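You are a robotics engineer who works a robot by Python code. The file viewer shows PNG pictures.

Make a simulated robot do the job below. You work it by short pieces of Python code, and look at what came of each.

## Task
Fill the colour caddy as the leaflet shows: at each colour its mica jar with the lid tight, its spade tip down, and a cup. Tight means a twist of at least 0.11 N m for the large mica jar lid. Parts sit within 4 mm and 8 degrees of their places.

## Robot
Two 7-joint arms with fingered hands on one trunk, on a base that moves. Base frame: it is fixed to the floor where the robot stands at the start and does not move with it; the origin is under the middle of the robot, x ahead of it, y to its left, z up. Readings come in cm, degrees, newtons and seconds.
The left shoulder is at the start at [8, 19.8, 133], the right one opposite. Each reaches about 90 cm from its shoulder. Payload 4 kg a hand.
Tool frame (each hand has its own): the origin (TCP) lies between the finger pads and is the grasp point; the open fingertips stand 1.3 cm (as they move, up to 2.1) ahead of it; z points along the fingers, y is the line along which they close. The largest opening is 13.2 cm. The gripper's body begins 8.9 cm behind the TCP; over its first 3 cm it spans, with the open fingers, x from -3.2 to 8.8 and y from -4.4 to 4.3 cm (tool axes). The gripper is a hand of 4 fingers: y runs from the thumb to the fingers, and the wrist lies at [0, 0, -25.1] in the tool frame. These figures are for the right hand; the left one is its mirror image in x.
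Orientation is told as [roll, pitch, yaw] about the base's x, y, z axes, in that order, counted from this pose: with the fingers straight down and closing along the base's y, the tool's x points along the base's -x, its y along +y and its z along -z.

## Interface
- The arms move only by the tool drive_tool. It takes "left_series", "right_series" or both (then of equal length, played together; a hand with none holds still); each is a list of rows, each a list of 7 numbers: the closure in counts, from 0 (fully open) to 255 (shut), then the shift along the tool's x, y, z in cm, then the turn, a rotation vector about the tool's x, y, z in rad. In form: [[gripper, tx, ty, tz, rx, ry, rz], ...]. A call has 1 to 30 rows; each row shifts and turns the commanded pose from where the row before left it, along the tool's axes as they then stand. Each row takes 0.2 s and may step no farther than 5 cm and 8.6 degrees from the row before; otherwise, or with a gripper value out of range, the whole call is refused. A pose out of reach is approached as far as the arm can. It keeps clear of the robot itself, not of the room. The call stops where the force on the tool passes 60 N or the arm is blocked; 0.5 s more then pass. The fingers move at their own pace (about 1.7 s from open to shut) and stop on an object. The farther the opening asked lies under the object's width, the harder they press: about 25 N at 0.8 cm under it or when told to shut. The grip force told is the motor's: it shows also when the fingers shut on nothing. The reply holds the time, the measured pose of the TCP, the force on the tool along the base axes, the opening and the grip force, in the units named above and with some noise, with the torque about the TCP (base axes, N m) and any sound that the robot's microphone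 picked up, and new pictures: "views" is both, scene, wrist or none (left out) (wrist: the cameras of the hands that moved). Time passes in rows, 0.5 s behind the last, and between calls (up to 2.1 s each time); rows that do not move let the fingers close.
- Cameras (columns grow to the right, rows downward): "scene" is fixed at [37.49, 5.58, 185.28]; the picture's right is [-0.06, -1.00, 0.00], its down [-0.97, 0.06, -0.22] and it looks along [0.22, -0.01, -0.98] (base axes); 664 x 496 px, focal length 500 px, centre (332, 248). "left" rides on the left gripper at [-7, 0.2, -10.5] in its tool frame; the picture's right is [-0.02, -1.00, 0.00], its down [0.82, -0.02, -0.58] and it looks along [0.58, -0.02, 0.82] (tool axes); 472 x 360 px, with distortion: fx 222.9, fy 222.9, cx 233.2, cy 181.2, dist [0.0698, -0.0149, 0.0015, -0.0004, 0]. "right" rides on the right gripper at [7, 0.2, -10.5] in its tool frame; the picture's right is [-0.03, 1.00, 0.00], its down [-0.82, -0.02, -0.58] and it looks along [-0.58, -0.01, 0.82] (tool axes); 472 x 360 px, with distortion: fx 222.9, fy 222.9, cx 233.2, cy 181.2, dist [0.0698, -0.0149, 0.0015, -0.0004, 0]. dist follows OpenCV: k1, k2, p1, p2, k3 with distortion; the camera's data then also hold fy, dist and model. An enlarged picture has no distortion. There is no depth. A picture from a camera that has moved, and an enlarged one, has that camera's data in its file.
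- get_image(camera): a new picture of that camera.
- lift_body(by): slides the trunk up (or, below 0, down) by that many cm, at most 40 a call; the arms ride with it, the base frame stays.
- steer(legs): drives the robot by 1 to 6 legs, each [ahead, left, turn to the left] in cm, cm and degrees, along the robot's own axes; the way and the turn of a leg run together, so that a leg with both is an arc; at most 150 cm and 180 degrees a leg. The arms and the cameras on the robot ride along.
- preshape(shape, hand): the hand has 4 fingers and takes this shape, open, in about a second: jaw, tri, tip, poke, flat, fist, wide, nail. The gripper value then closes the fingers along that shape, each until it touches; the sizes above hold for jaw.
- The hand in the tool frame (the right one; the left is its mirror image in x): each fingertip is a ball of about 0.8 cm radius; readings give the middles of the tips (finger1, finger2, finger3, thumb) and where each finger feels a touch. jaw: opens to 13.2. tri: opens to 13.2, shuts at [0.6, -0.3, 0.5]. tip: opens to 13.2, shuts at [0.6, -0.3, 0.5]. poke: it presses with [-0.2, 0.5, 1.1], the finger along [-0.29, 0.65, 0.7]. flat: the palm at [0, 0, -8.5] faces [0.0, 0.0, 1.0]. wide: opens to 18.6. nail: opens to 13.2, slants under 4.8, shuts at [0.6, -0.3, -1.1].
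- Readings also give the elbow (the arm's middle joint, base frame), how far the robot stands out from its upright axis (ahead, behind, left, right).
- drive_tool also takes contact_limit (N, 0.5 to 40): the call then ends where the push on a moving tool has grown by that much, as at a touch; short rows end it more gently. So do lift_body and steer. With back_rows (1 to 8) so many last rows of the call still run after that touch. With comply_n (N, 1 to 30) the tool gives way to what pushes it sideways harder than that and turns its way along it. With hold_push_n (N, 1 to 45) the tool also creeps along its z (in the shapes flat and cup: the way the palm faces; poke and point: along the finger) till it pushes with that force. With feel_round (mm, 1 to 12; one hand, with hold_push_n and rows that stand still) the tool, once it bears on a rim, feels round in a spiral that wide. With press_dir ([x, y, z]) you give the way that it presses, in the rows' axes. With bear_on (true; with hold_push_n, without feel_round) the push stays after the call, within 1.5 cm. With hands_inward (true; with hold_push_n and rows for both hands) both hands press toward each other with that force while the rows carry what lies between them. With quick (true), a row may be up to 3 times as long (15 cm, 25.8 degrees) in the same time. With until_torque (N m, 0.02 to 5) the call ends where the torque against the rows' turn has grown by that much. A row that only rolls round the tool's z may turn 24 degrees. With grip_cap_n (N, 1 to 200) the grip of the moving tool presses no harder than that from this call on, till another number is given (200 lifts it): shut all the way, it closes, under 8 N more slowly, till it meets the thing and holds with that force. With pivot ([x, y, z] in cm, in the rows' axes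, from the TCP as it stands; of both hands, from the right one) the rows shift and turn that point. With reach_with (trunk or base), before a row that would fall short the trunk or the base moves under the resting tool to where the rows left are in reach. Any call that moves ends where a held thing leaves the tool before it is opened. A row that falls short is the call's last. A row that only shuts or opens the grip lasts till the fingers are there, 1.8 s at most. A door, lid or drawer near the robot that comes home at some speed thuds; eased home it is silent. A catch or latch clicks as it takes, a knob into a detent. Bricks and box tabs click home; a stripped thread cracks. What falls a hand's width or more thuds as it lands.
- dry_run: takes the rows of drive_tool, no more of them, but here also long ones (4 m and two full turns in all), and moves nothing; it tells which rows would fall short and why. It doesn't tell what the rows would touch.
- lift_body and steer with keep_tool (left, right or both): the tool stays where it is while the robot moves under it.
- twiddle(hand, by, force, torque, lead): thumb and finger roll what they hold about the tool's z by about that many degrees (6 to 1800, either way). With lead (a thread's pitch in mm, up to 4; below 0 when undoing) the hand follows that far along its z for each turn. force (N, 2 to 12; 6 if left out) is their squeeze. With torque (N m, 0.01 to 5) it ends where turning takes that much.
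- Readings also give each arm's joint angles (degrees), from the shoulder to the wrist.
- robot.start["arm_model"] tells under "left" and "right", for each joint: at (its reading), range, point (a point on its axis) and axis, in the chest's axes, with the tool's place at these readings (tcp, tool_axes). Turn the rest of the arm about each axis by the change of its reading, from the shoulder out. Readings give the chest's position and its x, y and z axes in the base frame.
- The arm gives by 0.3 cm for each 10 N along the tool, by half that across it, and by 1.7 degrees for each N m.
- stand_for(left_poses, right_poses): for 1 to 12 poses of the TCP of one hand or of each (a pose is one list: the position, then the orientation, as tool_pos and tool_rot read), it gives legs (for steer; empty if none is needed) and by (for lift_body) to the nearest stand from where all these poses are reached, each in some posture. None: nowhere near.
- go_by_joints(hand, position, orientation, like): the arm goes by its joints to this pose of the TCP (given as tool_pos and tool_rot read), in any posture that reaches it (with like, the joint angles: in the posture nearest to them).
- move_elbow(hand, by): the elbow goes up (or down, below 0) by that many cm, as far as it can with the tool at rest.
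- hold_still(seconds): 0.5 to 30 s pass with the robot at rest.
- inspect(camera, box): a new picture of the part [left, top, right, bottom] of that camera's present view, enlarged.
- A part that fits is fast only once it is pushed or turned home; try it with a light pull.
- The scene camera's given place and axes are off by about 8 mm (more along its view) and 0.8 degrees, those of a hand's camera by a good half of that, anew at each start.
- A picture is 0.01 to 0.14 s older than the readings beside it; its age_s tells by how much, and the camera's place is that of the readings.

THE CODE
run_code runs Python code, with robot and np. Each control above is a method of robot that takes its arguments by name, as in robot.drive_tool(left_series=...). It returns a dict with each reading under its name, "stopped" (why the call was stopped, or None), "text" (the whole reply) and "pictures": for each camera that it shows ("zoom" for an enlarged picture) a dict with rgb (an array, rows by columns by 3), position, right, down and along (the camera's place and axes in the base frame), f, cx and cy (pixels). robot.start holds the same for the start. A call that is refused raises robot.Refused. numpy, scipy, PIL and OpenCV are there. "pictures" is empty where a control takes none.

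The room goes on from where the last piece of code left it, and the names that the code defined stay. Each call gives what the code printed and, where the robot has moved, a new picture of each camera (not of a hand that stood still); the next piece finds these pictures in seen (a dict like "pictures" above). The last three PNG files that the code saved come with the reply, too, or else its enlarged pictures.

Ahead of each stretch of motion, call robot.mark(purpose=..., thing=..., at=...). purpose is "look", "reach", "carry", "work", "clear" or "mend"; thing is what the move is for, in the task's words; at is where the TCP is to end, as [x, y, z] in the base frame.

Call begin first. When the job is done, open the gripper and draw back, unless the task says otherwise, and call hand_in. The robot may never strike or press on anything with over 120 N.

Request:
begin()

```text
The code runs in /workdir/runs/start0.
t: 0.0
left_tool_pos: [40.95, 20.74, 98.84]
left_tool_rot: [0.1, 0.1, 0.0]
left_contact_force: [-0.1, 0.5, -0.6]
left_ft_torque: [0.02, 0.04, 0.01]
left_finger_gap: 13.2
left_finger_force: 0.2
left_shape: jaw
left_fingertips: [[-1.83, 7.4, 0.47], [1.77, 7.38, 0.45], [1.83, -7.4, 0.5], [-1.84, -7.48, 0.51]]
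left_joint angles: [1.6, -42.9, 95.1, 64.7, 70.1, -159.6, 158.5]
left_elbow: [12.14, 19.95, 113.21]
right_tool_pos: [36.44, -13.46, 98.6]
right_tool_rot: [-0.1, 0.1, 0.0]
right_contact_force: [0.0, 0.2, 0.4]
right_ft_torque: [0.01, -0.01, 0.0]
right_finger_gap: 13.2
right_finger_force: 0.0
right_shape: jaw
right_fingertips: [[1.74, 7.29, 0.47], [-1.7, 7.4, 0.53], [-1.78, -7.37, 0.47], [1.87, -7.43, 0.47]]
right_joint angles: [-12.4, -53.1, 94.5, 76.6, 105.8, 163.9, 28.2]
right_elbow: [8.4, -19.92, 112.55]
trunk travel left (down, up): [-73.9, 10.1]
robot x, y, heading: [-0.0, 0.12, -0.0]
stands out: [50.5, 27.5, 29.0, 29.0]
chest position: [0.06, 0.11, 132.96]
chest axes: [[1.0, 0.0, -0.0011], [0.0, 1.0, -0.0001], [0.0011, 0.0001, 1.0]]
at 0 s; pictures: scene, right, left
```

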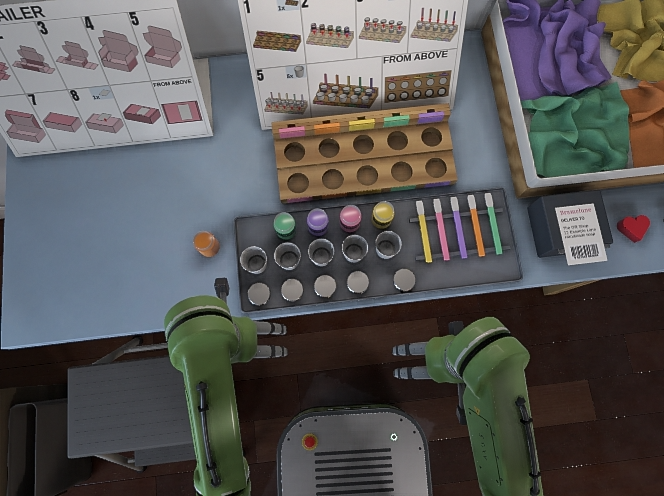

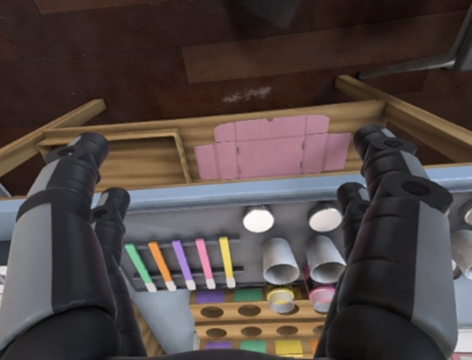

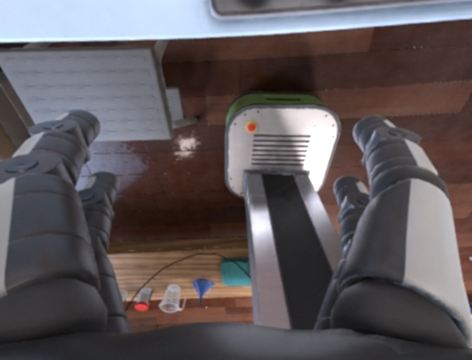

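```python
from PIL import Image
import os
print(robot.start.keys())
print(robot.start['pictures']['scene'].keys())
def save(p,name):
    Image.fromarray(np.asarray(p['rgb']).astype(np.uint8)).save(name)
r=robot.inspect(camera='scene',box=[235,0,475,140]); save(r['pictures']['zoom'],'a.png'); print(r['text']); print({k:v for k,v in r['pictures']['zoom'].items() if k!='rgb'}, r['pictures']['zoom']['rgb'].shape)
r=robot.inspect(camera='scene',box=[260,90,470,230]); save(r['pictures']['zoom'],'b.png')
r=robot.inspect(camera='scene',box=[180,180,420,320]); save(r['pictures']['zoom'],'c.png')
print(robot.start['arm_model'])
```

```text
dict_keys(['stopped', 'text', 't', 'left_tool_pos', 'left_tool_rot', 'left_contact_force', 'left_ft_torque', 'left_finger_gap', 'left_finger_force', 'left_shape', 'left_fingertips', 'left_joint angles', 'left_elbow', 'right_tool_pos', 'right_tool_rot', 'right_contact_force', 'right_ft_torque', 'right_finger_gap', 'right_finger_force', 'right_shape', 'right_fingertips', 'right_joint angles', 'right_elbow', 'trunk travel left (down, up)', 'robot x, y, heading', 'stands out', 'chest position', 'chest axes', 'pictures', 'arm_model'])
dict_keys(['position', 'right', 'down', 'along', 'f', 'cx', 'cy', 'age_s', 'rgb'])
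2.77 times; it has an f, cx and cy of its own
{'position': array([ 37.49,   5.58, 185.28]), 'right': array([-0.0611, -0.9981,  0.    ]), 'down': array([-0.9738,  0.0596, -0.2195]), 'along': array([ 0.2191, -0.0134, -0.9756]), 'f': 1384.7, 'cx': 268.4, 'cy': 686.1, 'age_s': 0.11} (496, 664, 3)
{'left': {'at': [1.6, -42.88, 95.11, 64.75, 70.14, -159.58, 158.54], 'range': [[-107.0, 107.0], [-66.0, 124.0], [-26.0, 95.0], [2.0, 147.0], [-164.0, 164.0], [-164.0, 164.0], [-172.0, 172.0]], 'point': [[7.85, 19.74, 10.03], [7.86, 19.74, 0.02], [-3.55, 19.42, -12.29], [11.93, 19.86, -19.72], [22.26, 20.14, -18.49], [40.74, 20.66, -9.05], [40.75, 20.67, -16.05]], 'axis': [[-0.0011, -0.0001, 1.0], [0.0279, -0.9996, -0.0001], [0.0279, -0.9996, -0.0001], [0.0279, -0.9996, -0.0001], [-0.8903, -0.0248, -0.4546], [-0.8072, -0.3169, 0.498], [-0.0023, -0.0011, 1.0]], 'slides': [False, False, False, False, False, False, False], 'tcp': [40.79, 20.69, -34.19], 'tool_axes': [[-1.0, 0.0006, -0.0023], [0.0006, 1.0, 0.0011], [0.0023, 0.0011, -1.0]]}, 'right': {'at': [-12.4, -53.09, 94.5, 76.63, 105.82, 163.86, 28.22], 'range': [[-107.0, 107.0], [-66.0, 124.0], [-26.0, 95.0], [2.0, 147.0], [-164.0, 164.0], [-164.0, 164.0], [-172.0, 172.0]], 'point': [[7.85, -19.77, 10.03], [7.86, -19.76, 0.02], [-5.25, -22.65, -10.08], [8.25, -19.68, -20.28], [18.32, -17.47, -18.85], [36.2, -13.54, -9.08], [36.2, -13.54, -16.08]], 'axis': [[0.0011, 0.0001, -1.0], [0.2147, -0.9767, 0.0001], [0.2147, -0.9767, 0.0001], [0.2147, -0.9767, 0.0001], [0.8615, 0.1895, 0.4711], [0.7636, 0.4095, -0.4993], [0.0011, 0.0, -1.0]], 'slides': [False, False, False, False, False, False, False], 'tcp': [36.22, -13.54, -34.22], 'tool_axes': [[-1.0, 0.0, -0.0011], [0.0, 1.0, 0.0], [0.0011, 0.0, -1.0]]}}
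at 0 s; pictures: a.png, b.png, c.png
```

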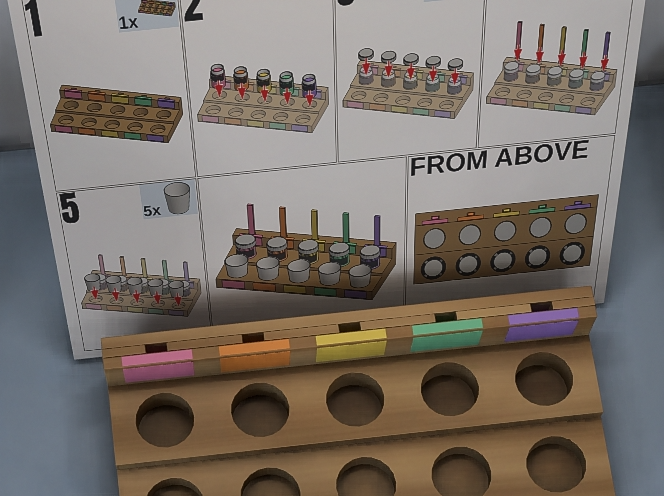

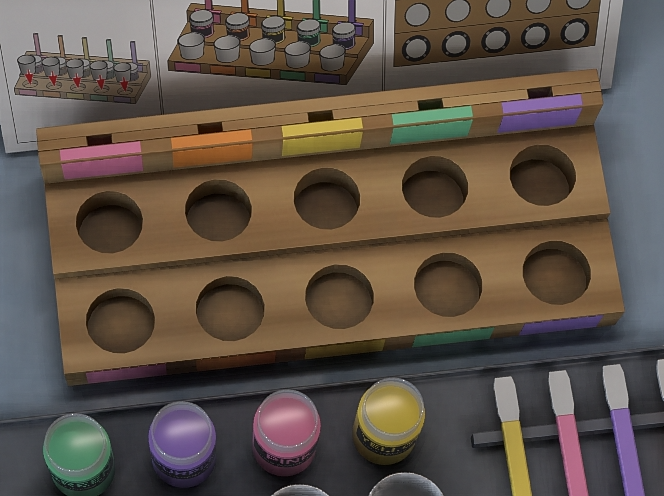

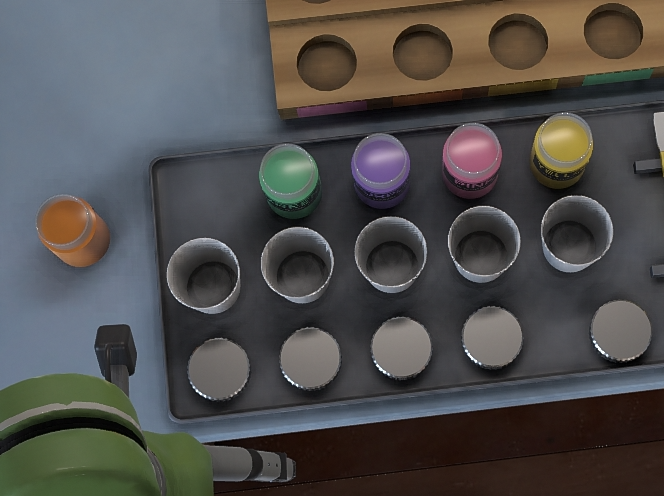

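```python
r=robot.inspect(camera='scene',box=[240,0,360,90]); save(r['pictures']['zoom'],'a.png')
r=robot.inspect(camera='scene',box=[350,0,470,90]); save(r['pictures']['zoom'],'b.png')
r=robot.inspect(camera='scene',box=[300,45,460,125]); save(r['pictures']['zoom'],'c.png')
```

```text
at 0 s; pictures: a.png, b.png, c.png
```

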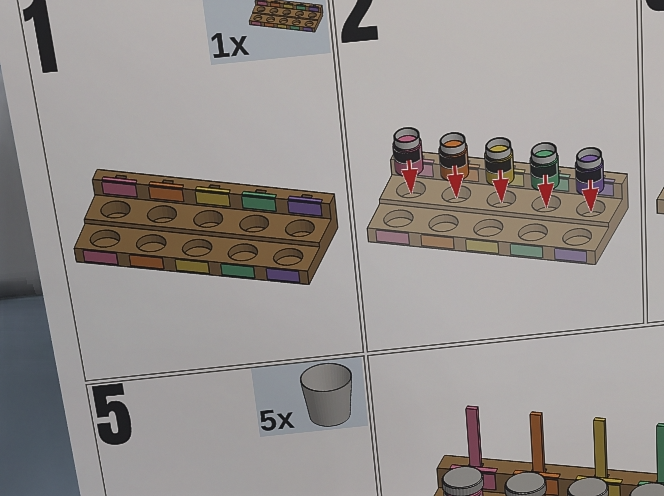

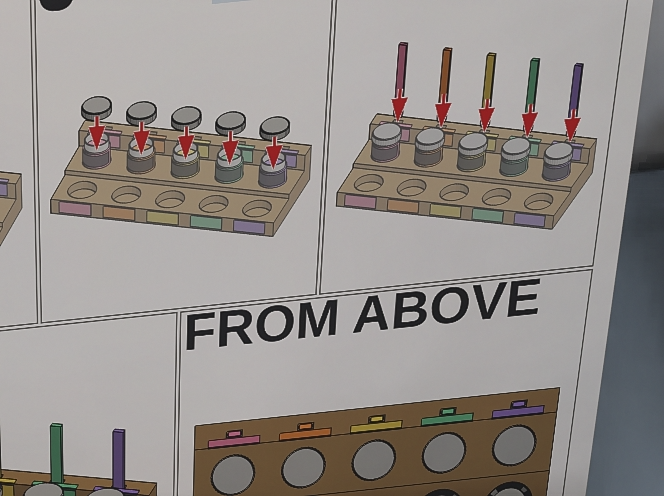

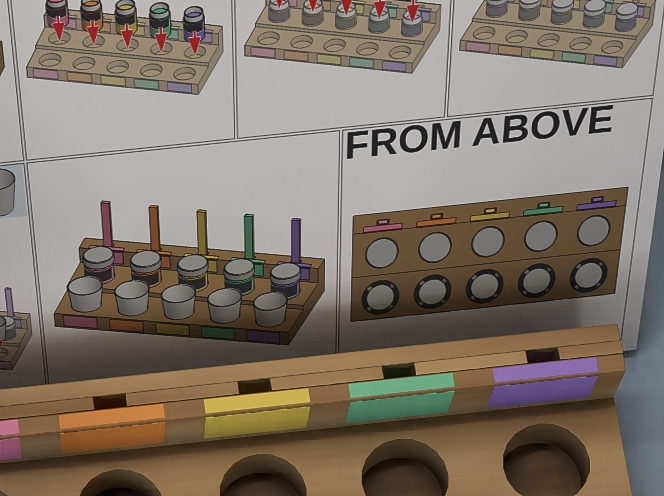

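```python
r=robot.inspect(camera='scene',box=[180,200,300,290]); save(r['pictures']['zoom'],'a.png')
r=robot.inspect(camera='scene',box=[300,190,420,300]); save(r['pictures']['zoom'],'b.png')
r=robot.inspect(camera='scene',box=[400,180,530,280]); save(r['pictures']['zoom'],'c.png')
```

```text
at 0 s; pictures: a.png, b.png, c.png
```

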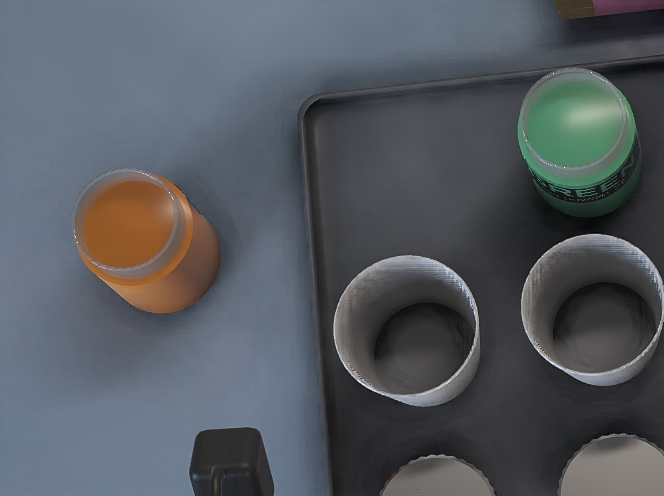

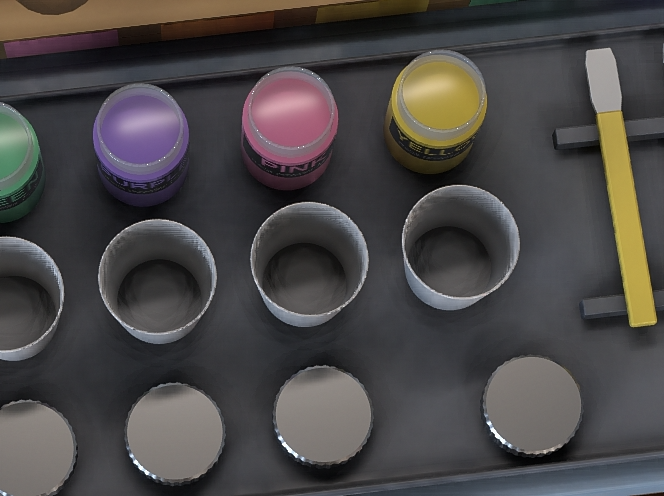

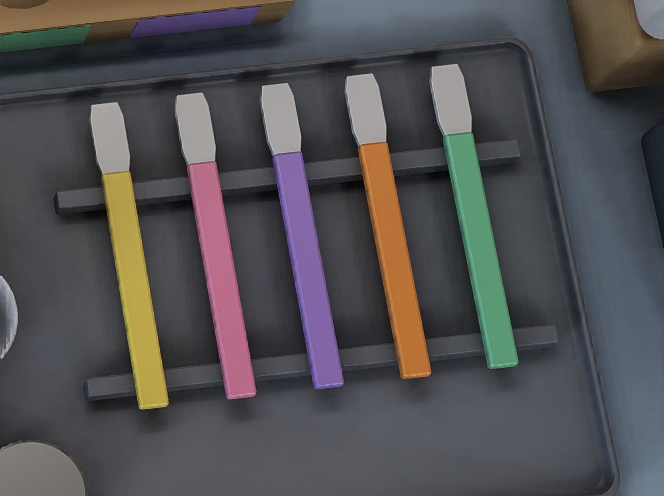

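```python
import cv2
from scipy.spatial.transform import Rotation as Rot
S={}
def zoom(cam,box,name=None):
    r=robot.inspect(camera=cam,box=box); p=r['pictures']['zoom']
    if name: save(p,name+'.png'); S[name]=p
    return p
def ray(p,u,v):
    if 'dist' in p and p.get('dist') is not None:
        K=np.array([[p.get('fx',p['f']),0,p['cx']],[0,p.get('fy',p['f']),p['cy']],[0,0,1.]])
        x,y=cv2.undistortPoints(np.array([[[u,v]]],float),K,np.array(p['dist'],float))[0,0]
    else:
        x=(u-p['cx'])/p['f'];y=(v-p['cy'])/p['f']
    d=np.array(p['right'])*x+np.array(p['down'])*y+np.array(p['along'])
    return np.array(p['position'],float),d/np.linalg.norm(d)
def onz(p,u,v,z):
    o,d=ray(p,u,v); return o+d*(z-o[2])/d[2]
def proj(p,X):
    X=np.atleast_2d(X)-np.array(p['position'])
    c=np.stack([X@np.array(p['right']),X@np.array(p['down']),X@np.array(p['along'])],1)
    if 'dist' in p and p.get('dist') is not None:
        K=np.array([[p.get('fx',p['f']),0,p['cx']],[0,p.get('fy',p['f']),p['cy']],[0,0,1.]])
        return cv2.projectPoints(c,np.zeros(3),np.zeros(3),K,np.array(p['dist'],float))[0][:,0]
    return np.stack([p['cx']+p['f']*c[:,0]/c[:,2],p['cy']+p['f']*c[:,1]/c[:,2]],1)
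def tri(*obs):
    A=np.zeros((3,3));b=np.zeros(3);L=[]
    for p,u,v in obs:
        o,d=ray(p,u,v);M=np.eye(3)-np.outer(d,d);A+=M;b+=M@o;L.append((o,M))
    X=np.linalg.solve(A,b)
    return X,[round(float(np.linalg.norm(M@(X-o))),2) for o,M in L]
np.set_printoptions(precision=2,suppress=True,linewidth=160)
p=zoom('right',[110,190,250,300],'r1')
p=zoom('right',[230,190,370,320],'r2')
p=zoom('right',[170,265,350,360],'r3')
print({k:v for k,v in p.items() if k!='rgb'},p['rgb'].shape)
print({k:v for k,v in robot.start['pictures']['right'].items() if k!='rgb'})
```

```text
{'position': array([ 29.58, -13.41, 109.05]), 'right': array([0.02, 1.  , 0.  ]), 'down': array([ 0.82, -0.02,  0.58]), 'along': array([ 0.58, -0.01, -0.82]), 'f': 597.4, 'cx': 166.7, 'cy': -112.8, 'age_s': 0.111} (357, 472, 3)
{'position': array([ 29.58, -13.41, 109.05]), 'right': array([0.02, 1.  , 0.  ]), 'down': array([ 0.82, -0.02,  0.58]), 'along': array([ 0.58, -0.01, -0.82]), 'f': 222.9, 'cx': 233.2, 'cy': 181.2, 'fy': 222.9, 'dist': array([ 0.07, -0.01,  0.  , -0.  ,  0.  ]), 'model': 'radial', 'age_s': 0.111}
at 0 s; pictures: r1.png, r2.png, r3.png
```

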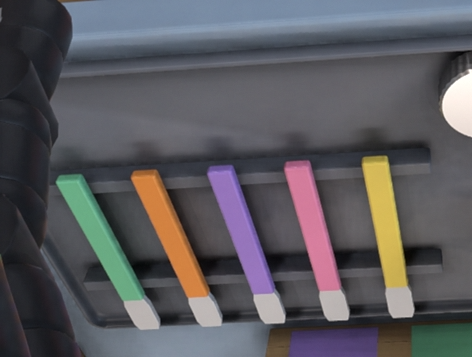

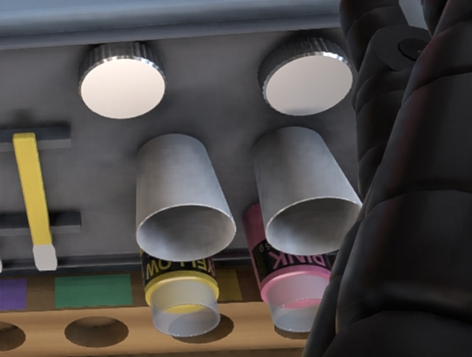

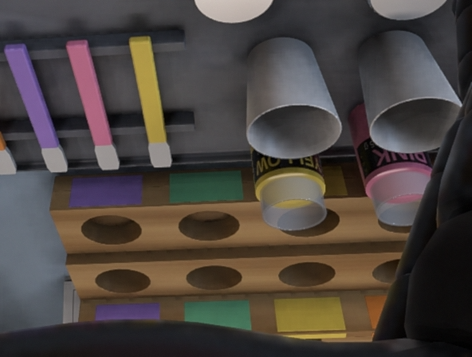

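```python
p=zoom('scene',[400,180,530,280],'s_sp')
p=zoom('scene',[300,190,420,300],'s_j')
p=zoom('scene',[260,90,470,230],'s_c')
def T(name,*o):
    X,e=tri(*[(S[n],u,v) for n,u,v in o]);print(name,X,e);return X
T('yellow spade tip',('s_sp',105,103),('r1',400,316))
T('yellow spade end',('s_sp',153,405),('r1',375,159))
T('green spade end',('s_sp',502,364),('r1',70,178))
T('green tip',('s_sp',444,66),('r1',149,328))
T('yellow joint',('s_sp',117,172),('r1',397,288))
T('lid5',('s_j',532,405),('r2',122,88))
T('lid4',('s_j',323,415),('r2',308,84))
T('cup5',('s_j',461,241),('r2',185,229))
T('cup4',('s_j',309,260),('r2',315,225))
T('yellow jar top',('s_j',443,92),('r2',188,320))
T('front hole purple',('s_c',557,272),('r3',111,230))
T('front hole green',('s_c',448,284),('r3',208,226))
T('back hole purple',('s_c',543,175),('r3',123,281))
T('back hole green',('s_c',435,186),('r3',213,277))
T('back hole yellow',('s_c',327,198),('r3',306,273))
T('front-right corner',('s_c',623,312),('r3',50,209))
```

```text
yellow spade tip [ 68.53 -14.57  86.73] [0.23, 0.23]
yellow spade end [ 55.69 -15.29  86.63] [0.26, 0.26]
green spade end [ 56.38 -29.38  86.93] [0.13, 0.13]
green tip [ 69.16 -28.68  86.91] [0.12, 0.12]
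yellow joint [ 65.45 -14.68  86.96] [0.19, 0.19]
lid5 [ 52.43 -10.12  86.41] [0.34, 0.34]
lid4 [52.62 -0.76 86.15] [0.26, 0.26]
cup5 [59.2  -7.03 89.98] [0.21, 0.21]
cup4 [58.79 -0.41 90.09] [0.25, 0.25]
yellow jar top [65.47 -6.57 91.55] [0.16, 0.16]
front hole purple [ 75.1  -18.46  87.84] [0.13, 0.13]
front hole green [ 74.75 -11.32  87.78] [0.19, 0.19]
back hole purple [ 81.6  -18.01  88.66] [0.09, 0.09]
back hole green [ 81.34 -10.92  88.53] [0.14, 0.14]
back hole yellow [80.96 -3.74 88.48] [0.13, 0.13]
front-right corner [ 72.09 -22.5   87.78] [0.16, 0.16]
at 0 s; pictures: s_sp.png, s_j.png, s_c.png
```

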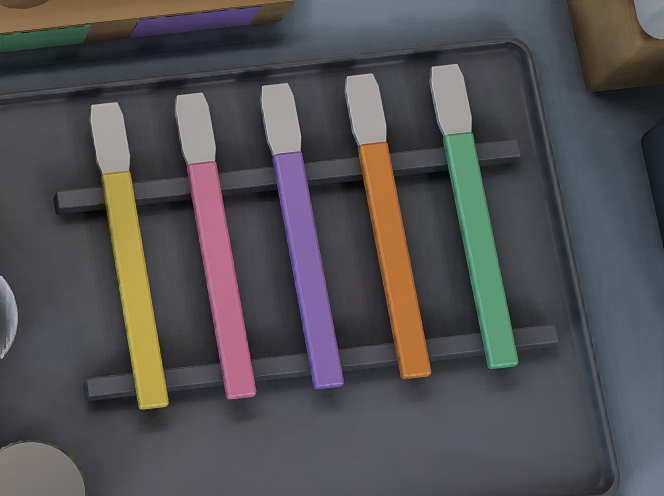

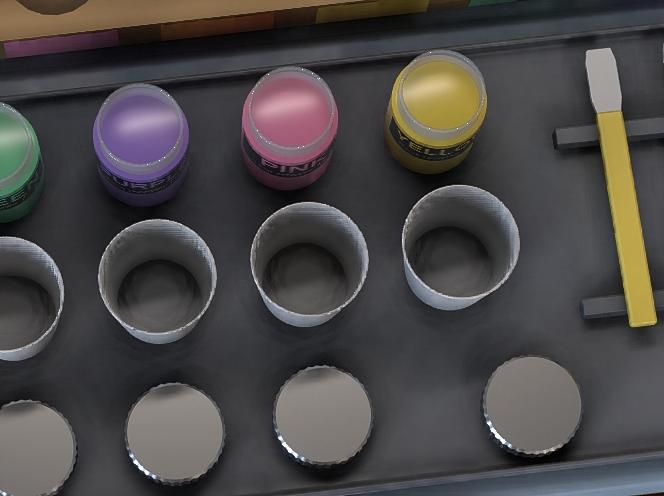

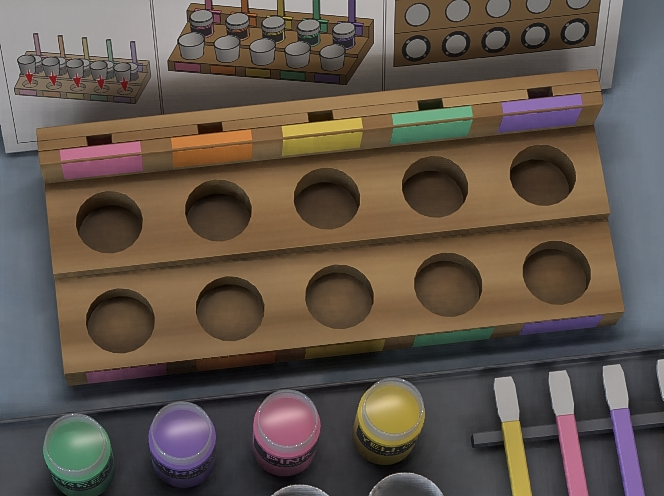

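```python
AM=robot.start['arm_model']
def fk(hand,q):
    m=AM[hand];R=np.eye(3);t=np.zeros(3);pts=[]
    for a,p,ax,qq in zip(m['at'],m['point'],m['axis'],q):
        pts.append(R@np.array(p)+t)
        ax=np.array(ax)/np.linalg.norm(ax)
        Ri=Rot.from_rotvec(ax*np.radians(qq-a)).as_matrix();p=np.array(p)
        t=R@(p-Ri@p)+t;R=R@Ri
    return R@np.array(m['tcp'])+t,R@np.array(m['tool_axes']).T,np.array(pts)
R0=np.diag([-1.,1,-1])
def rpy2R(rpy): return Rot.from_euler('xyz',rpy,degrees=True).as_matrix()@R0
def R2rpy(R): return Rot.from_matrix(R@R0.T).as_euler('xyz',degrees=True)
sc=robot.start['pictures']['scene'];S['s0']=sc;S['r0']=robot.start['pictures']['right'];S['l0']=robot.start['pictures']['left']
for n,u,v,z in [('orange jar',204,241,91.5),('green',284,222,91.5),('purple',317,218,91.5),('pink',350,214,91.5),('yellow',384,210,91.5),('lid1',258,293,86.3),('cup1',253,259,90),('edgeL',2,344,85),('edgeM',330,300,85),('edgeR',660,270,85),('basefront',352,406,30),('basefront',352,406,20),('leaflet bl',261,129,85),('leaflet br',454,109,85)]:
    print(n,onz(sc,u,v,z))
print(robot.stand_for(right_poses=[[81.6,-18,90,0,0,0],[81,-3.7,97,0,0,0],[52.4,-10,86,0,0,0],[64,13,90,0,0,0]],left_poses=[[80,10.6,90,0,0,0],[80.5,3.4,97,0,0,0],[60,27,90,0,0,0],[51.5,19,86,0,0,0]]))
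print(robot.stand_for(right_poses=[[81.6,-18,90,0,0,0],[80,10.6,97,0,0,0],[52.4,-10,86,0,0,0],[60,27,90,0,0,0],[51.5,19,86,0,0,0]]))
p=zoom('right',[0,20,472,360],'t1')
p=zoom('scene',[260,90,370,170],'s_c1');p=zoom('scene',[360,90,470,170],'s_c2')
```

```text
orange jar [61.44 28.82 91.5 ]
green [64.29 13.29 91.5 ]
purple [64.7   6.84 91.5 ]
pink [65.12  0.37 91.5 ]
yellow [65.53 -6.31 91.5 ]
lid1 [51.47 19.46 86.3 ]
cup1 [57.64 19.72 90.  ]
edgeL [44.64 70.23 85.  ]
edgeM [49.36  5.26 85.  ]
edgeR [ 51.36 -62.09  85.  ]
basefront [24.    0.46 30.  ]
basefront [23.13  0.13 20.  ]
leaflet bl [87.37 17.96 85.  ]
leaflet br [ 89.53 -24.38  85.  ]
{'stopped': None, 'text': 'legs: [[30.0, 0.0, 0.0]]\nby: 0.0', 'legs': [[30.0, 0.0, 0.0]], 'by': 0.0, 'pictures': {}}
{'stopped': None, 'text': 'legs: [[30.0, 7.5, 0.0]]\nby: 10.0', 'legs': [[30.0, 7.5, 0.0]], 'by': 10.0, 'pictures': {}}
at 0 s; pictures: scene, t1.png, s_c1.png, s_c2.png
```

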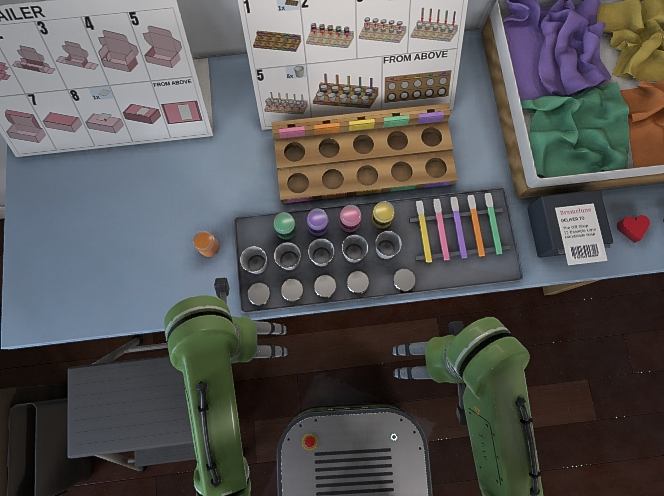

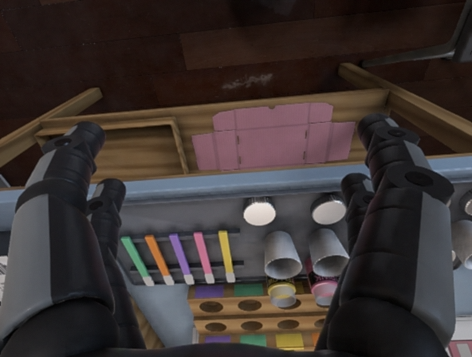

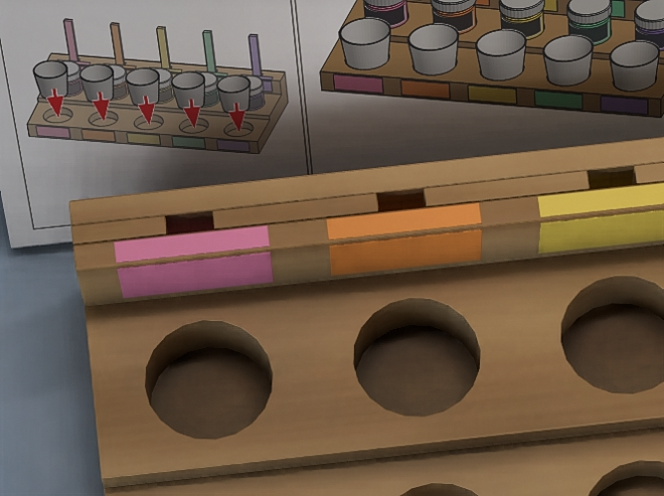

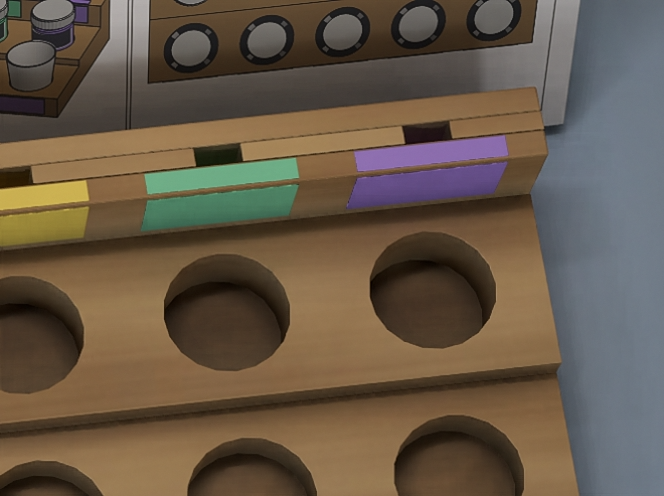

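```python
r0=S['r0']
for n,u,v,z in [('footR',100,104,0),('footL',341,80,0),('shelf front',230,112,20),('shelf front',230,112,30),('shelf front',230,112,15),('edge',230,183,85)]:
    print(n,onz(r0,u,v,z))
from scipy.optimize import least_squares
def ik(hand,P,R,chest,q0=None,n=8):
    m=AM[hand];rg=np.array(m['range']);out=[]
    rs=np.random.RandomState(0)
    for i in range(n):
        q=np.array(q0 if q0 is not None else m['at'],float) if i==0 else rs.uniform(rg[:,0],rg[:,1])
        q=np.clip(q,rg[:,0]+1e-3,rg[:,1]-1e-3)
        def f(q):
            p,Rr,_=fk(hand,q)
            return np.r_[p+chest-P,20*Rot.from_matrix(Rr.T@R).as_rotvec()]
        s=least_squares(f,q,bounds=(rg[:,0],rg[:,1]),max_nfev=60,x_scale=50)
        if np.linalg.norm(s.fun)<0.05: out.append(s.x)
    return out
for hand,P in [('right',[81.6,-18,92]),('right',[81,-3.7,98]),('right',[80,10.6,98]),('right',[80,10.6,92]),('right',[52.4,-10,86]),('right',[52,0,86]),('right',[61.4,28.8,90]),('right',[51.5,19,86]),('left',[80,10.6,92]),('left',[81,-3.7,92])]:
    s=''
    for ch in [(20,0,133),(22,0,128),(22,5,128),(22,5,123)]:
        sh=np.array(ch)+[7.85,19.75 if hand=='left' else -19.75,0]
        s+=' %5.1f'%np.linalg.norm(np.array(P)+[0,0,25.1]-sh)
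    print(hand,P,s)
```

```text
footR [ 60.55 -76.79   0.  ]
footL [52.62 34.09  0.  ]
shelf front [ 58.64 -15.36  20.  ]
shelf front [ 55.38 -15.14  30.  ]
shelf front [ 60.27 -15.47  15.  ]
edge [ 46.86 -14.25  85.  ]
right [81.6, -18, 92]   56.1  52.9  53.0  52.2
right [81, -3.7, 98]   56.4  53.8  52.6  52.3
right [80, 10.6, 98]   61.1  58.8  56.4  56.2
right [80, 10.6, 92]   62.4  59.6  57.2  56.5
right [52.4, -10, 86]   34.3  29.8  28.6  25.9
right [52, 0, 86]   38.1  34.2  31.5  29.2
right [61.4, 28.8, 90]   61.7  59.3  55.3  54.4
right [51.5, 19, 86]   50.4  47.5  43.5  41.8
left [80, 10.6, 92]   55.3  52.1  53.2  52.4
left [81, -3.7, 92]   60.2  57.3  59.5  58.8
at 0 s; pictures: none, as the robot has not moved
```

```python
SZ=[]
for b in [[260,90,370,172],[360,90,470,172],[265,140,375,222],[360,130,470,212],[180,200,290,282],[230,235,340,317],[270,195,380,277],[320,190,430,272],[320,235,430,317],[405,185,515,267],[230,300,340,382],[370,310,480,392]]:
    SZ.append(zoom('scene',b))
RZ=[]
for b in [[110,210,240,310],[220,190,350,290],[180,262,310,360]]:
    RZ.append(zoom('right',b))
robot.mark(purpose='reach',thing='mica jars',at=[56.4,-13.5,98.6])
r=robot.steer(legs=[[20,0,0]])
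print(r['text'])
print({k:v for k,v in r['pictures']['scene'].items() if k!='rgb'})
```

```text
t: 2.3
left_tool_pos: [61.39, 20.68, 98.58]
left_tool_rot: [0.0, 0.2, -0.2]
left_contact_force: [0.2, -0.6, -0.1]
left_ft_torque: [-0.01, -0.02, -0.01]
left_finger_gap: 13.2
left_finger_force: 0.1
left_shape: jaw
left_fingertips: [[-1.83, 7.4, 0.47], [1.77, 7.38, 0.45], [1.83, -7.4, 0.5], [-1.84, -7.48, 0.51]]
left_joint angles: [1.6, -42.8, 95.2, 64.6, 70.1, -159.6, 158.5]
left_elbow: [32.26, 19.88, 113.58]
right_tool_pos: [56.87, -13.46, 98.5]
right_tool_rot: [-0.1, 0.2, -0.1]
right_contact_force: [0.8, -0.2, 0.0]
right_ft_torque: [-0.01, -0.01, 0.02]
right_finger_gap: 13.2
right_finger_force: 0.0
right_shape: jaw
right_fingertips: [[1.74, 7.29, 0.47], [-1.7, 7.4, 0.53], [-1.78, -7.37, 0.47], [1.87, -7.43, 0.47]]
right_joint angles: [-12.4, -53.0, 94.5, 76.4, 105.8, 163.9, 28.2]
right_elbow: [28.54, -19.67, 112.67]
trunk travel left (down, up): [-73.9, 10.1]
robot x, y, heading: [19.9, 0.3, -0.1]
stands out: [50.7, 27.5, 29.0, 29.0]
chest position: [20.56, -0.02, 132.93]
chest axes: [[1.0, -0.0014, -0.0028], [0.0014, 1.0, -0.0001], [0.0028, 0.0001, 1.0]]
{'position': array([ 37.49,   5.58, 185.28]), 'right': array([-0.06, -1.  ,  0.  ]), 'down': array([-0.97,  0.06, -0.22]), 'along': array([ 0.22, -0.01, -0.98]), 'f': 500.5, 'cx': 332.0, 'cy': 248.0, 'age_s': 0.103}
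at 2 s; pictures: scene, right, left, 035_zoom.png, 036_zoom.png, 037_zoom.png
```

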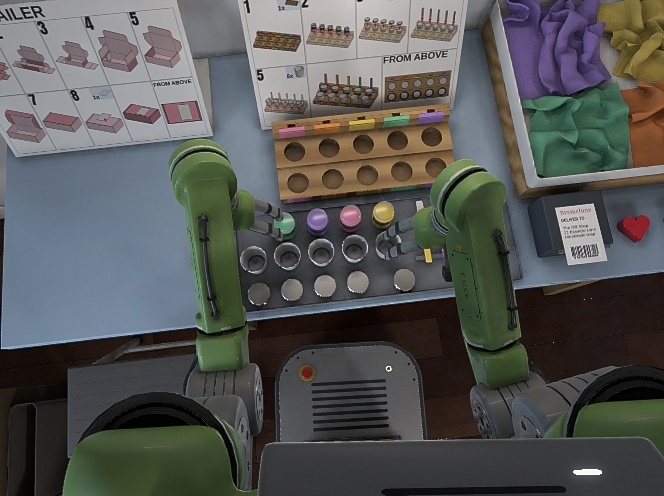

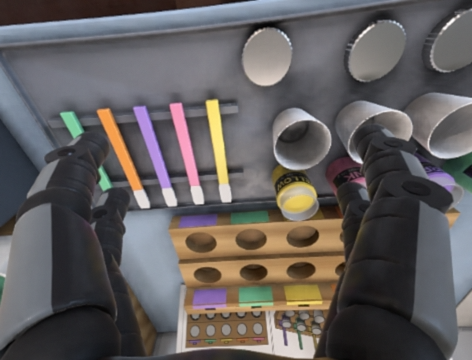

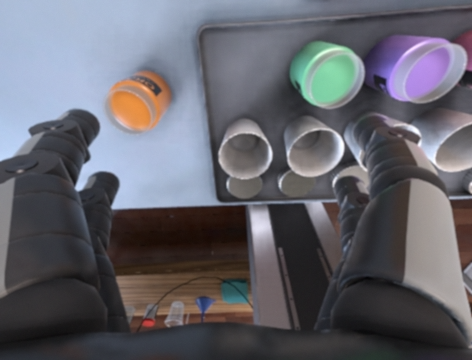

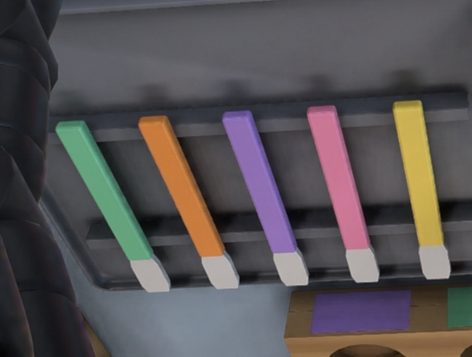

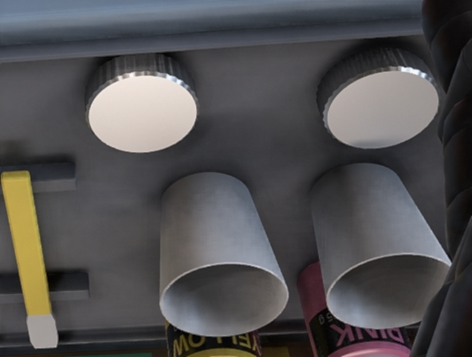

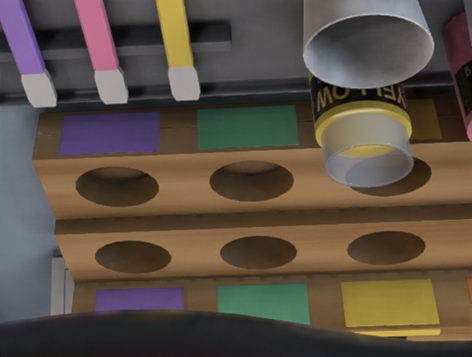

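```python
S['r_1']=seen['right'];S['l_1']=seen['left'];S['s_1']=seen['scene']
print({k:v for k,v in seen['right'].items() if k!='rgb'})
p=zoom('right',[160,200,350,340],'ra')
p=zoom('right',[50,85,250,225],'rb')
p=zoom('right',[230,10,472,190],'rc')
```

```text
{'position': array([ 49.83, -13.48, 109.1 ]), 'right': array([ 0.03,  1.  , -0.  ]), 'down': array([ 0.82, -0.02,  0.57]), 'along': array([ 0.57, -0.02, -0.82]), 'f': 222.9, 'cx': 233.2, 'cy': 181.2, 'fy': 222.9, 'dist': array([ 0.07, -0.01,  0.  , -0.  ,  0.  ]), 'model': 'radial', 'age_s': 0.104}
at 2 s; pictures: ra.png, rb.png, rc.png
```

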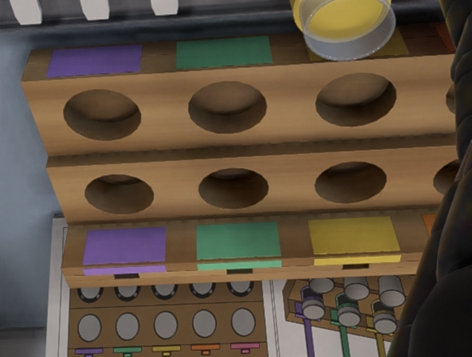

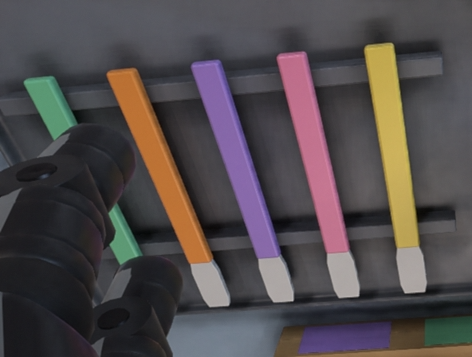

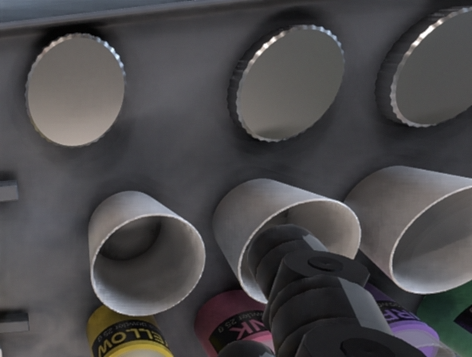

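```python
p=zoom('left',[80,50,200,150],'la')
p=zoom('left',[280,20,472,150],'lb')
p=zoom('left',[200,100,360,215],'lc')
```

```text
at 2 s; pictures: la.png, lb.png, lc.png
```

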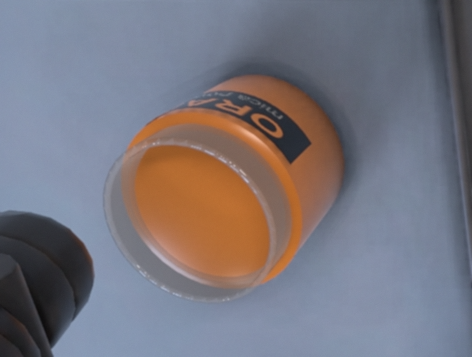

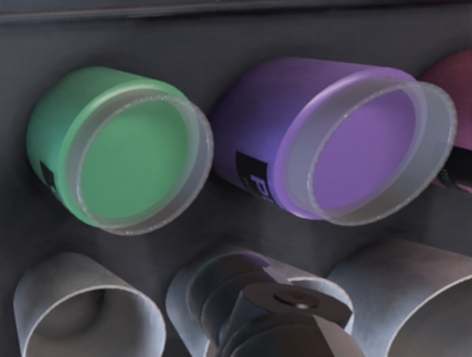

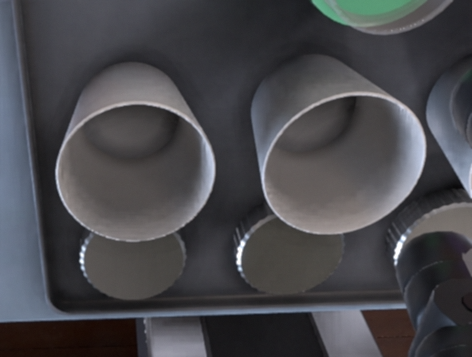

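```python
from scipy import ndimage as ndi
for i,p in enumerate(SZ): S['sz%d'%i]=p
for i,p in enumerate(RZ): S['rz%d'%i]=p
META={}
def reg(n,cam,view): META[n]=(cam,view)
for n in S:
    if n.startswith('s'): reg(n,'scene','S')
for n in ['r0','r1','r2','r3','rz0','rz1','rz2']: reg(n,'right','R0')
for n in ['ra','rb','rc','r_1']: reg(n,'right','R1')
for n in ['la','lb','lc','l_1']: reg(n,'left','L1')
PAR={};SIG={};PRI={}
def addp(k,v,sig=None):
    PAR[k]=np.array(v,float).reshape(-1)
    if sig is not None: SIG[k]=np.ones(len(PAR[k]))*np.array(sig,float);PRI[k]=PAR[k].copy()
d2r=np.pi/180
addp('cam_scene',np.zeros(6),[.6*d2r]*3+[.6,.6,1.0])
addp('cam_right',np.zeros(6),[.35*d2r]*3+[.35]*3)
addp('cam_left',np.zeros(6),[.35*d2r]*3+[.35]*3)
def camof(n,P=None):
    P=P or PAR;p=S[n];cam,view=META[n]
    Rc=np.array([p['right'],p['down'],p['along']],float).T
    U,_,Vt=np.linalg.svd(Rc);Rc=U@Vt
    c=P['cam_'+cam].copy()
    if 'v_'+view in P: c=c+P['v_'+view]
    o=np.array(p['position'])+Rc@c[3:];Rc=Rc@Rot.from_rotvec(c[:3]).as_matrix()
    q=dict(p);q.update(position=o,right=Rc[:,0],down=Rc[:,1],along=Rc[:,2]);return q
def addview(v): addp('v_'+v,np.zeros(6),[.06*d2r]*3+[.05]*3)
for v in ['R0','R1','L1']: addview(v)
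COL=['pink','orange','yellow','green','purple']
addp('caddy',[81,-3.7,3.2*d2r]);addp('cad_dim',[7.15,6.55,88.6,87.8]);addp('r_hole',[2.2,2.2])
addp('jar_zr',[91.5,1.85]);addp('cup_zr',[90,2.3]);addp('lid_zr',[86.3,2.2])
for c,xy in zip(COL,[(65.1,.4),(61.4,28.8),(65.5,-6.4),(64.3,13.3),(64.7,6.8)]): addp('jar_'+c,xy,3)
addp('dz_orange',[-.3],1)
for i,xy in enumerate([(57.6,19.7),(58,13),(58.4,6.4),(58.8,-.4),(59.2,-7)]): addp('cup_%d'%i,xy,3)
for i,xy in enumerate([(51.5,19.5),(51.8,12.8),(52.2,6),(52.6,-.7),(52.4,-10)]): addp('lid_%d'%i,xy,3)
def cad(P,a,b,z):
    x,y,t=P['caddy'];return np.array([x+a*np.cos(t)-b*np.sin(t),y+a*np.sin(t)+b*np.cos(t),z])
def feat(k,P=None):
    P=P or PAR;a,b=k.split('_',1)
    if a=='hb': return cad(P,0,(2-COL.index(b))*P['cad_dim'][0],P['cad_dim'][2]),P['r_hole'][0]
    if a=='hf': return cad(P,-P['cad_dim'][1],(2-COL.index(b))*P['cad_dim'][0],P['cad_dim'][3]),P['r_hole'][1]
    if a in('jar','cup','lid'):
        z,r=P[a+'_zr'];return np.r_[P[k],z+(P['dz_orange'][0] if k=='jar_orange' else 0)],r
    if a=='c': return P[k][:3],P[k][3]
    return P[k],0
PT=[];ED=[]
def pt(k,*o,sig=1.0):
    if k.startswith('p_') and k not in PAR: addp(k,tri(*[(camof(n),u,v) for n,u,v in o])[0],20)
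    for n,u,v in o: PT.append((k,n,u,v,sig))
def zf(n): return S[n]['f']/(500.5 if META[n][0]=='scene' else 222.9)
def circ(c,r,th): return c+r*np.stack([np.cos(th),np.sin(th),0*th],1)
def edres(q,c,r,uv):
    x=(uv[:,0]-q['cx'])/q['f'];y=(uv[:,1]-q['cy'])/q['f']
    d=np.outer(x,q['right'])+np.outer(y,q['down'])+q['along']
    X=q['position']+d*((c[2]-q['position'][2])/d[:,2])[:,None]
    th=np.arctan2(X[:,1]-c[1],X[:,0]-c[0])
    a=proj(q,circ(c,r,th));t=proj(q,circ(c,r,th+.01))-a;t/=np.linalg.norm(t,axis=1)[:,None]
    e=uv-a;return e[:,0]*t[:,1]-e[:,1]*t[:,0]
def solve(verbose=True,usec=True,free=None):
    keys=[k for k in PAR if free is None or k in free];ix=np.cumsum([0]+[len(PAR[k]) for k in keys])
    def un(x):
        P=dict(PAR);P.update({k:x[ix[i]:ix[i+1]] for i,k in enumerate(keys)});return P
    def f(x,detail=False):
        P=un(x);C={};out=[];lab=[]
        def cm(n):
            if n not in C:C[n]=camof(n,P)
            return C[n]
        for k,n,u,v,s in PT:
            if not usec and not k.startswith('p_'): s=s*8
            out.append((proj(cm(n),feat(k,P)[0])[0]-[u,v])/zf(n)/s*2);lab.append((k,n))
        for k,n,uv in ED:
            c,r=feat(k,P);out.append(edres(cm(n),c,r,uv)/zf(n)/.25*np.sqrt(6/max(len(uv),6)));lab.append((k,n))
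        for k in keys:
            if k in SIG: out.append((P[k]-PRI[k])/SIG[k]);lab.append((k,'prior'))
        if detail: return out,lab
        return np.concatenate(out)
    s=least_squares(f,np.concatenate([PAR[k] for k in keys]),loss='soft_l1',f_scale=1.5,x_scale='jac',max_nfev=15)
    PAR.update(un(s.x))
    cov=np.linalg.pinv(s.jac.T@s.jac);sd=np.sqrt(np.diag(cov));SD={k:sd[ix[i]:ix[i+1]] for i,k in enumerate(keys)}
    if verbose:
        for k in keys:
            if k.startswith(('cam','v_')): print(k,PAR[k][:3]/d2r,PAR[k][3:],'sd',SD[k][:3]/d2r,SD[k][3:])
            else: print(k,PAR[k],'sd',SD[k])
        o,l=f(s.x,True);print('bad',[(a,round(float(np.linalg.norm(b)),1)) for a,b in zip(l,o) if np.linalg.norm(b)>3.5])
    return SD
pt('p_ytip',('s_sp',105,103),('r1',400,316),('rb',414,292))
pt('p_yj',('s_sp',117,172),('r1',397,288),('rb',407,247))
pt('p_pkj',('s_sp',202,163),('r1',332,291),('rb',338,253))
pt('p_puj',('s_sp',288,153),('r1',265,293),('rb',269,258))
pt('p_oj',('s_sp',373,143),('r1',200,297),('rb',201,264))
pt('p_gj',('s_sp',459,134),('r1',135,300))
pt('lid_4',('s_j',532,405),('r2',122,88),('rc',76,91),sig=2)
pt('lid_3',('s_j',323,415),('r2',308,84),('rc',290,84),sig=2)
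pt('cup_4',('s_j',461,241),('r2',185,229),('rc',148,264),sig=2)
pt('cup_3',('s_j',309,260),('r2',315,225),sig=2)
pt('cup_2',('s_j',157,276),sig=2)
pt('lid_2',('s_j',175,433),sig=2)
pt('jar_yellow',('s_j',443,92),('r2',188,320),('ra',349,22),sig=2)
pt('jar_pink',('s_j',292,108),sig=2)
pt('jar_purple',('s_j',140,126),('lb',382,150),sig=2)
pt('jar_green',('s0',284,222),('lb',146,165),sig=2)
pt('jar_orange',('s0',204,241),('la',190,220),sig=2)
pt('cup_0',('s0',253,259),('lc',136,170),sig=2)
pt('cup_1',('s0',287,255),('lc',343,162),sig=2)
pt('lid_0',('s0',258.5,293.5),('lc',133,260),sig=2)
pt('lid_1',('s0',292,289.5),('lc',292,250),sig=2)
pt('hf_purple',('s_c',557,272),('r3',111,230),('ra',102,115),sig=2)
pt('hf_green',('s_c',448,284),('r3',208,226),('ra',227,107),sig=2)
pt('hf_yellow',('s_c',339,297),('ra',356,99),sig=2)
pt('hf_pink',('s_c',120,321),sig=2);pt('hb_pink',('s_c',110,222),sig=2)
pt('hb_purple',('s_c',543,175),('r3',123,281),('ra',119,195),sig=2)
pt('hb_green',('s_c',435,186),('r3',213,277),('ra',233,189),sig=2)
pt('hb_yellow',('s_c',327,198),('r3',306,273),('ra',350,183),sig=2)
import time;t0=time.time();SD=solve();print(time.time()-t0)
```

```text
code11:80: RuntimeWarning: invalid value encountered in sqrt
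  cov=np.linalg.pinv(s.jac.T@s.jac);sd=np.sqrt(np.diag(cov));SD={k:sd[ix[i]:ix[i+1]] for i,k in enumerate(keys)}
cam_scene [ 0.26  0.04 -0.37] [0.25 0.03 0.07] sd [0.32 0.31 0.3 ] [0.53 0.52 0.58]
cam_right [-0.13 -0.2   0.39] [0.34 0.14 0.05] sd [0.26 0.29 0.27] [0.31 0.29 0.27]
cam_left [-0.03  0.02  0.15] [0.13 0.16 0.14] sd [0.33 0.33 0.35] [0.29 0.27 0.28]
v_R0 [-0.01 -0.02  0.  ] [-0.02 -0.   -0.02] sd [0.06 0.06 0.06] [0.05 0.05 0.05]
v_R1 [0.   0.02 0.01] [0.02 0.   0.02] sd [0.06 0.06 0.06] [0.05 0.05 0.05]
v_L1 [-0.  0.  0.] [0. 0. 0.] sd [0.06 0.06 0.06] [0.05 0.05 0.05]
caddy [81.36 -3.85  0.06] sd [0.36 0.31 0.01]
cad_dim [ 7.2   6.61 88.67 87.83] sd [0.06 0.2  0.4  0.39]
r_hole [-225.88  143.81] sd [nan  0.]
jar_zr [ 91.47 208.21] sd [0.35  nan]
cup_zr [90.32 -8.71] sd [0.34 0.  ]
lid_zr [ 86.58 -64.23] sd [0.33 0.  ]
jar_pink [65.56 -0.15] sd [0.33 0.34]
jar_orange [61.88 28.81] sd [0.3  0.37]
jar_yellow [65.85 -6.69] sd [0.31 0.31]
jar_green [64.62 13.03] sd [0.27 0.29]
jar_purple [65.15  6.55] sd [0.27 0.32]
dz_orange [-0.46] sd [0.43]
cup_0 [57.85 19.2 ] sd [0.29 0.3 ]
cup_1 [58.28 12.69] sd [0.29 0.3 ]
cup_2 [58.69  6.07] sd [0.32 0.34]
cup_3 [59.07 -0.56] sd [0.31 0.31]
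cup_4 [59.34 -7.12] sd [0.29 0.3 ]
lid_0 [51.58 18.82] sd [0.31 0.32]
lid_1 [52.15 12.25] sd [0.31 0.31]
lid_2 [52.4   5.66] sd [0.34 0.34]
lid_3 [52.77 -0.96] sd [0.28 0.31]
lid_4 [ 52.72 -10.24] sd [0.28 0.31]
p_ytip [ 69.07 -14.7   86.73] sd [0.32 0.32 0.38]
p_yj [ 65.96 -14.84  86.93] sd [0.31 0.32 0.37]
p_pkj [ 66.19 -18.35  86.92] sd [0.31 0.33 0.37]
p_puj [ 66.48 -21.97  86.79] sd [0.32 0.34 0.38]
p_oj [ 66.72 -25.54  86.81] sd [0.33 0.36 0.38]
p_gj [ 66.91 -29.13  86.77] sd [0.35 0.37 0.39]
bad []
7.836095809936523
at 2 s; pictures: none, as the robot has not moved
```

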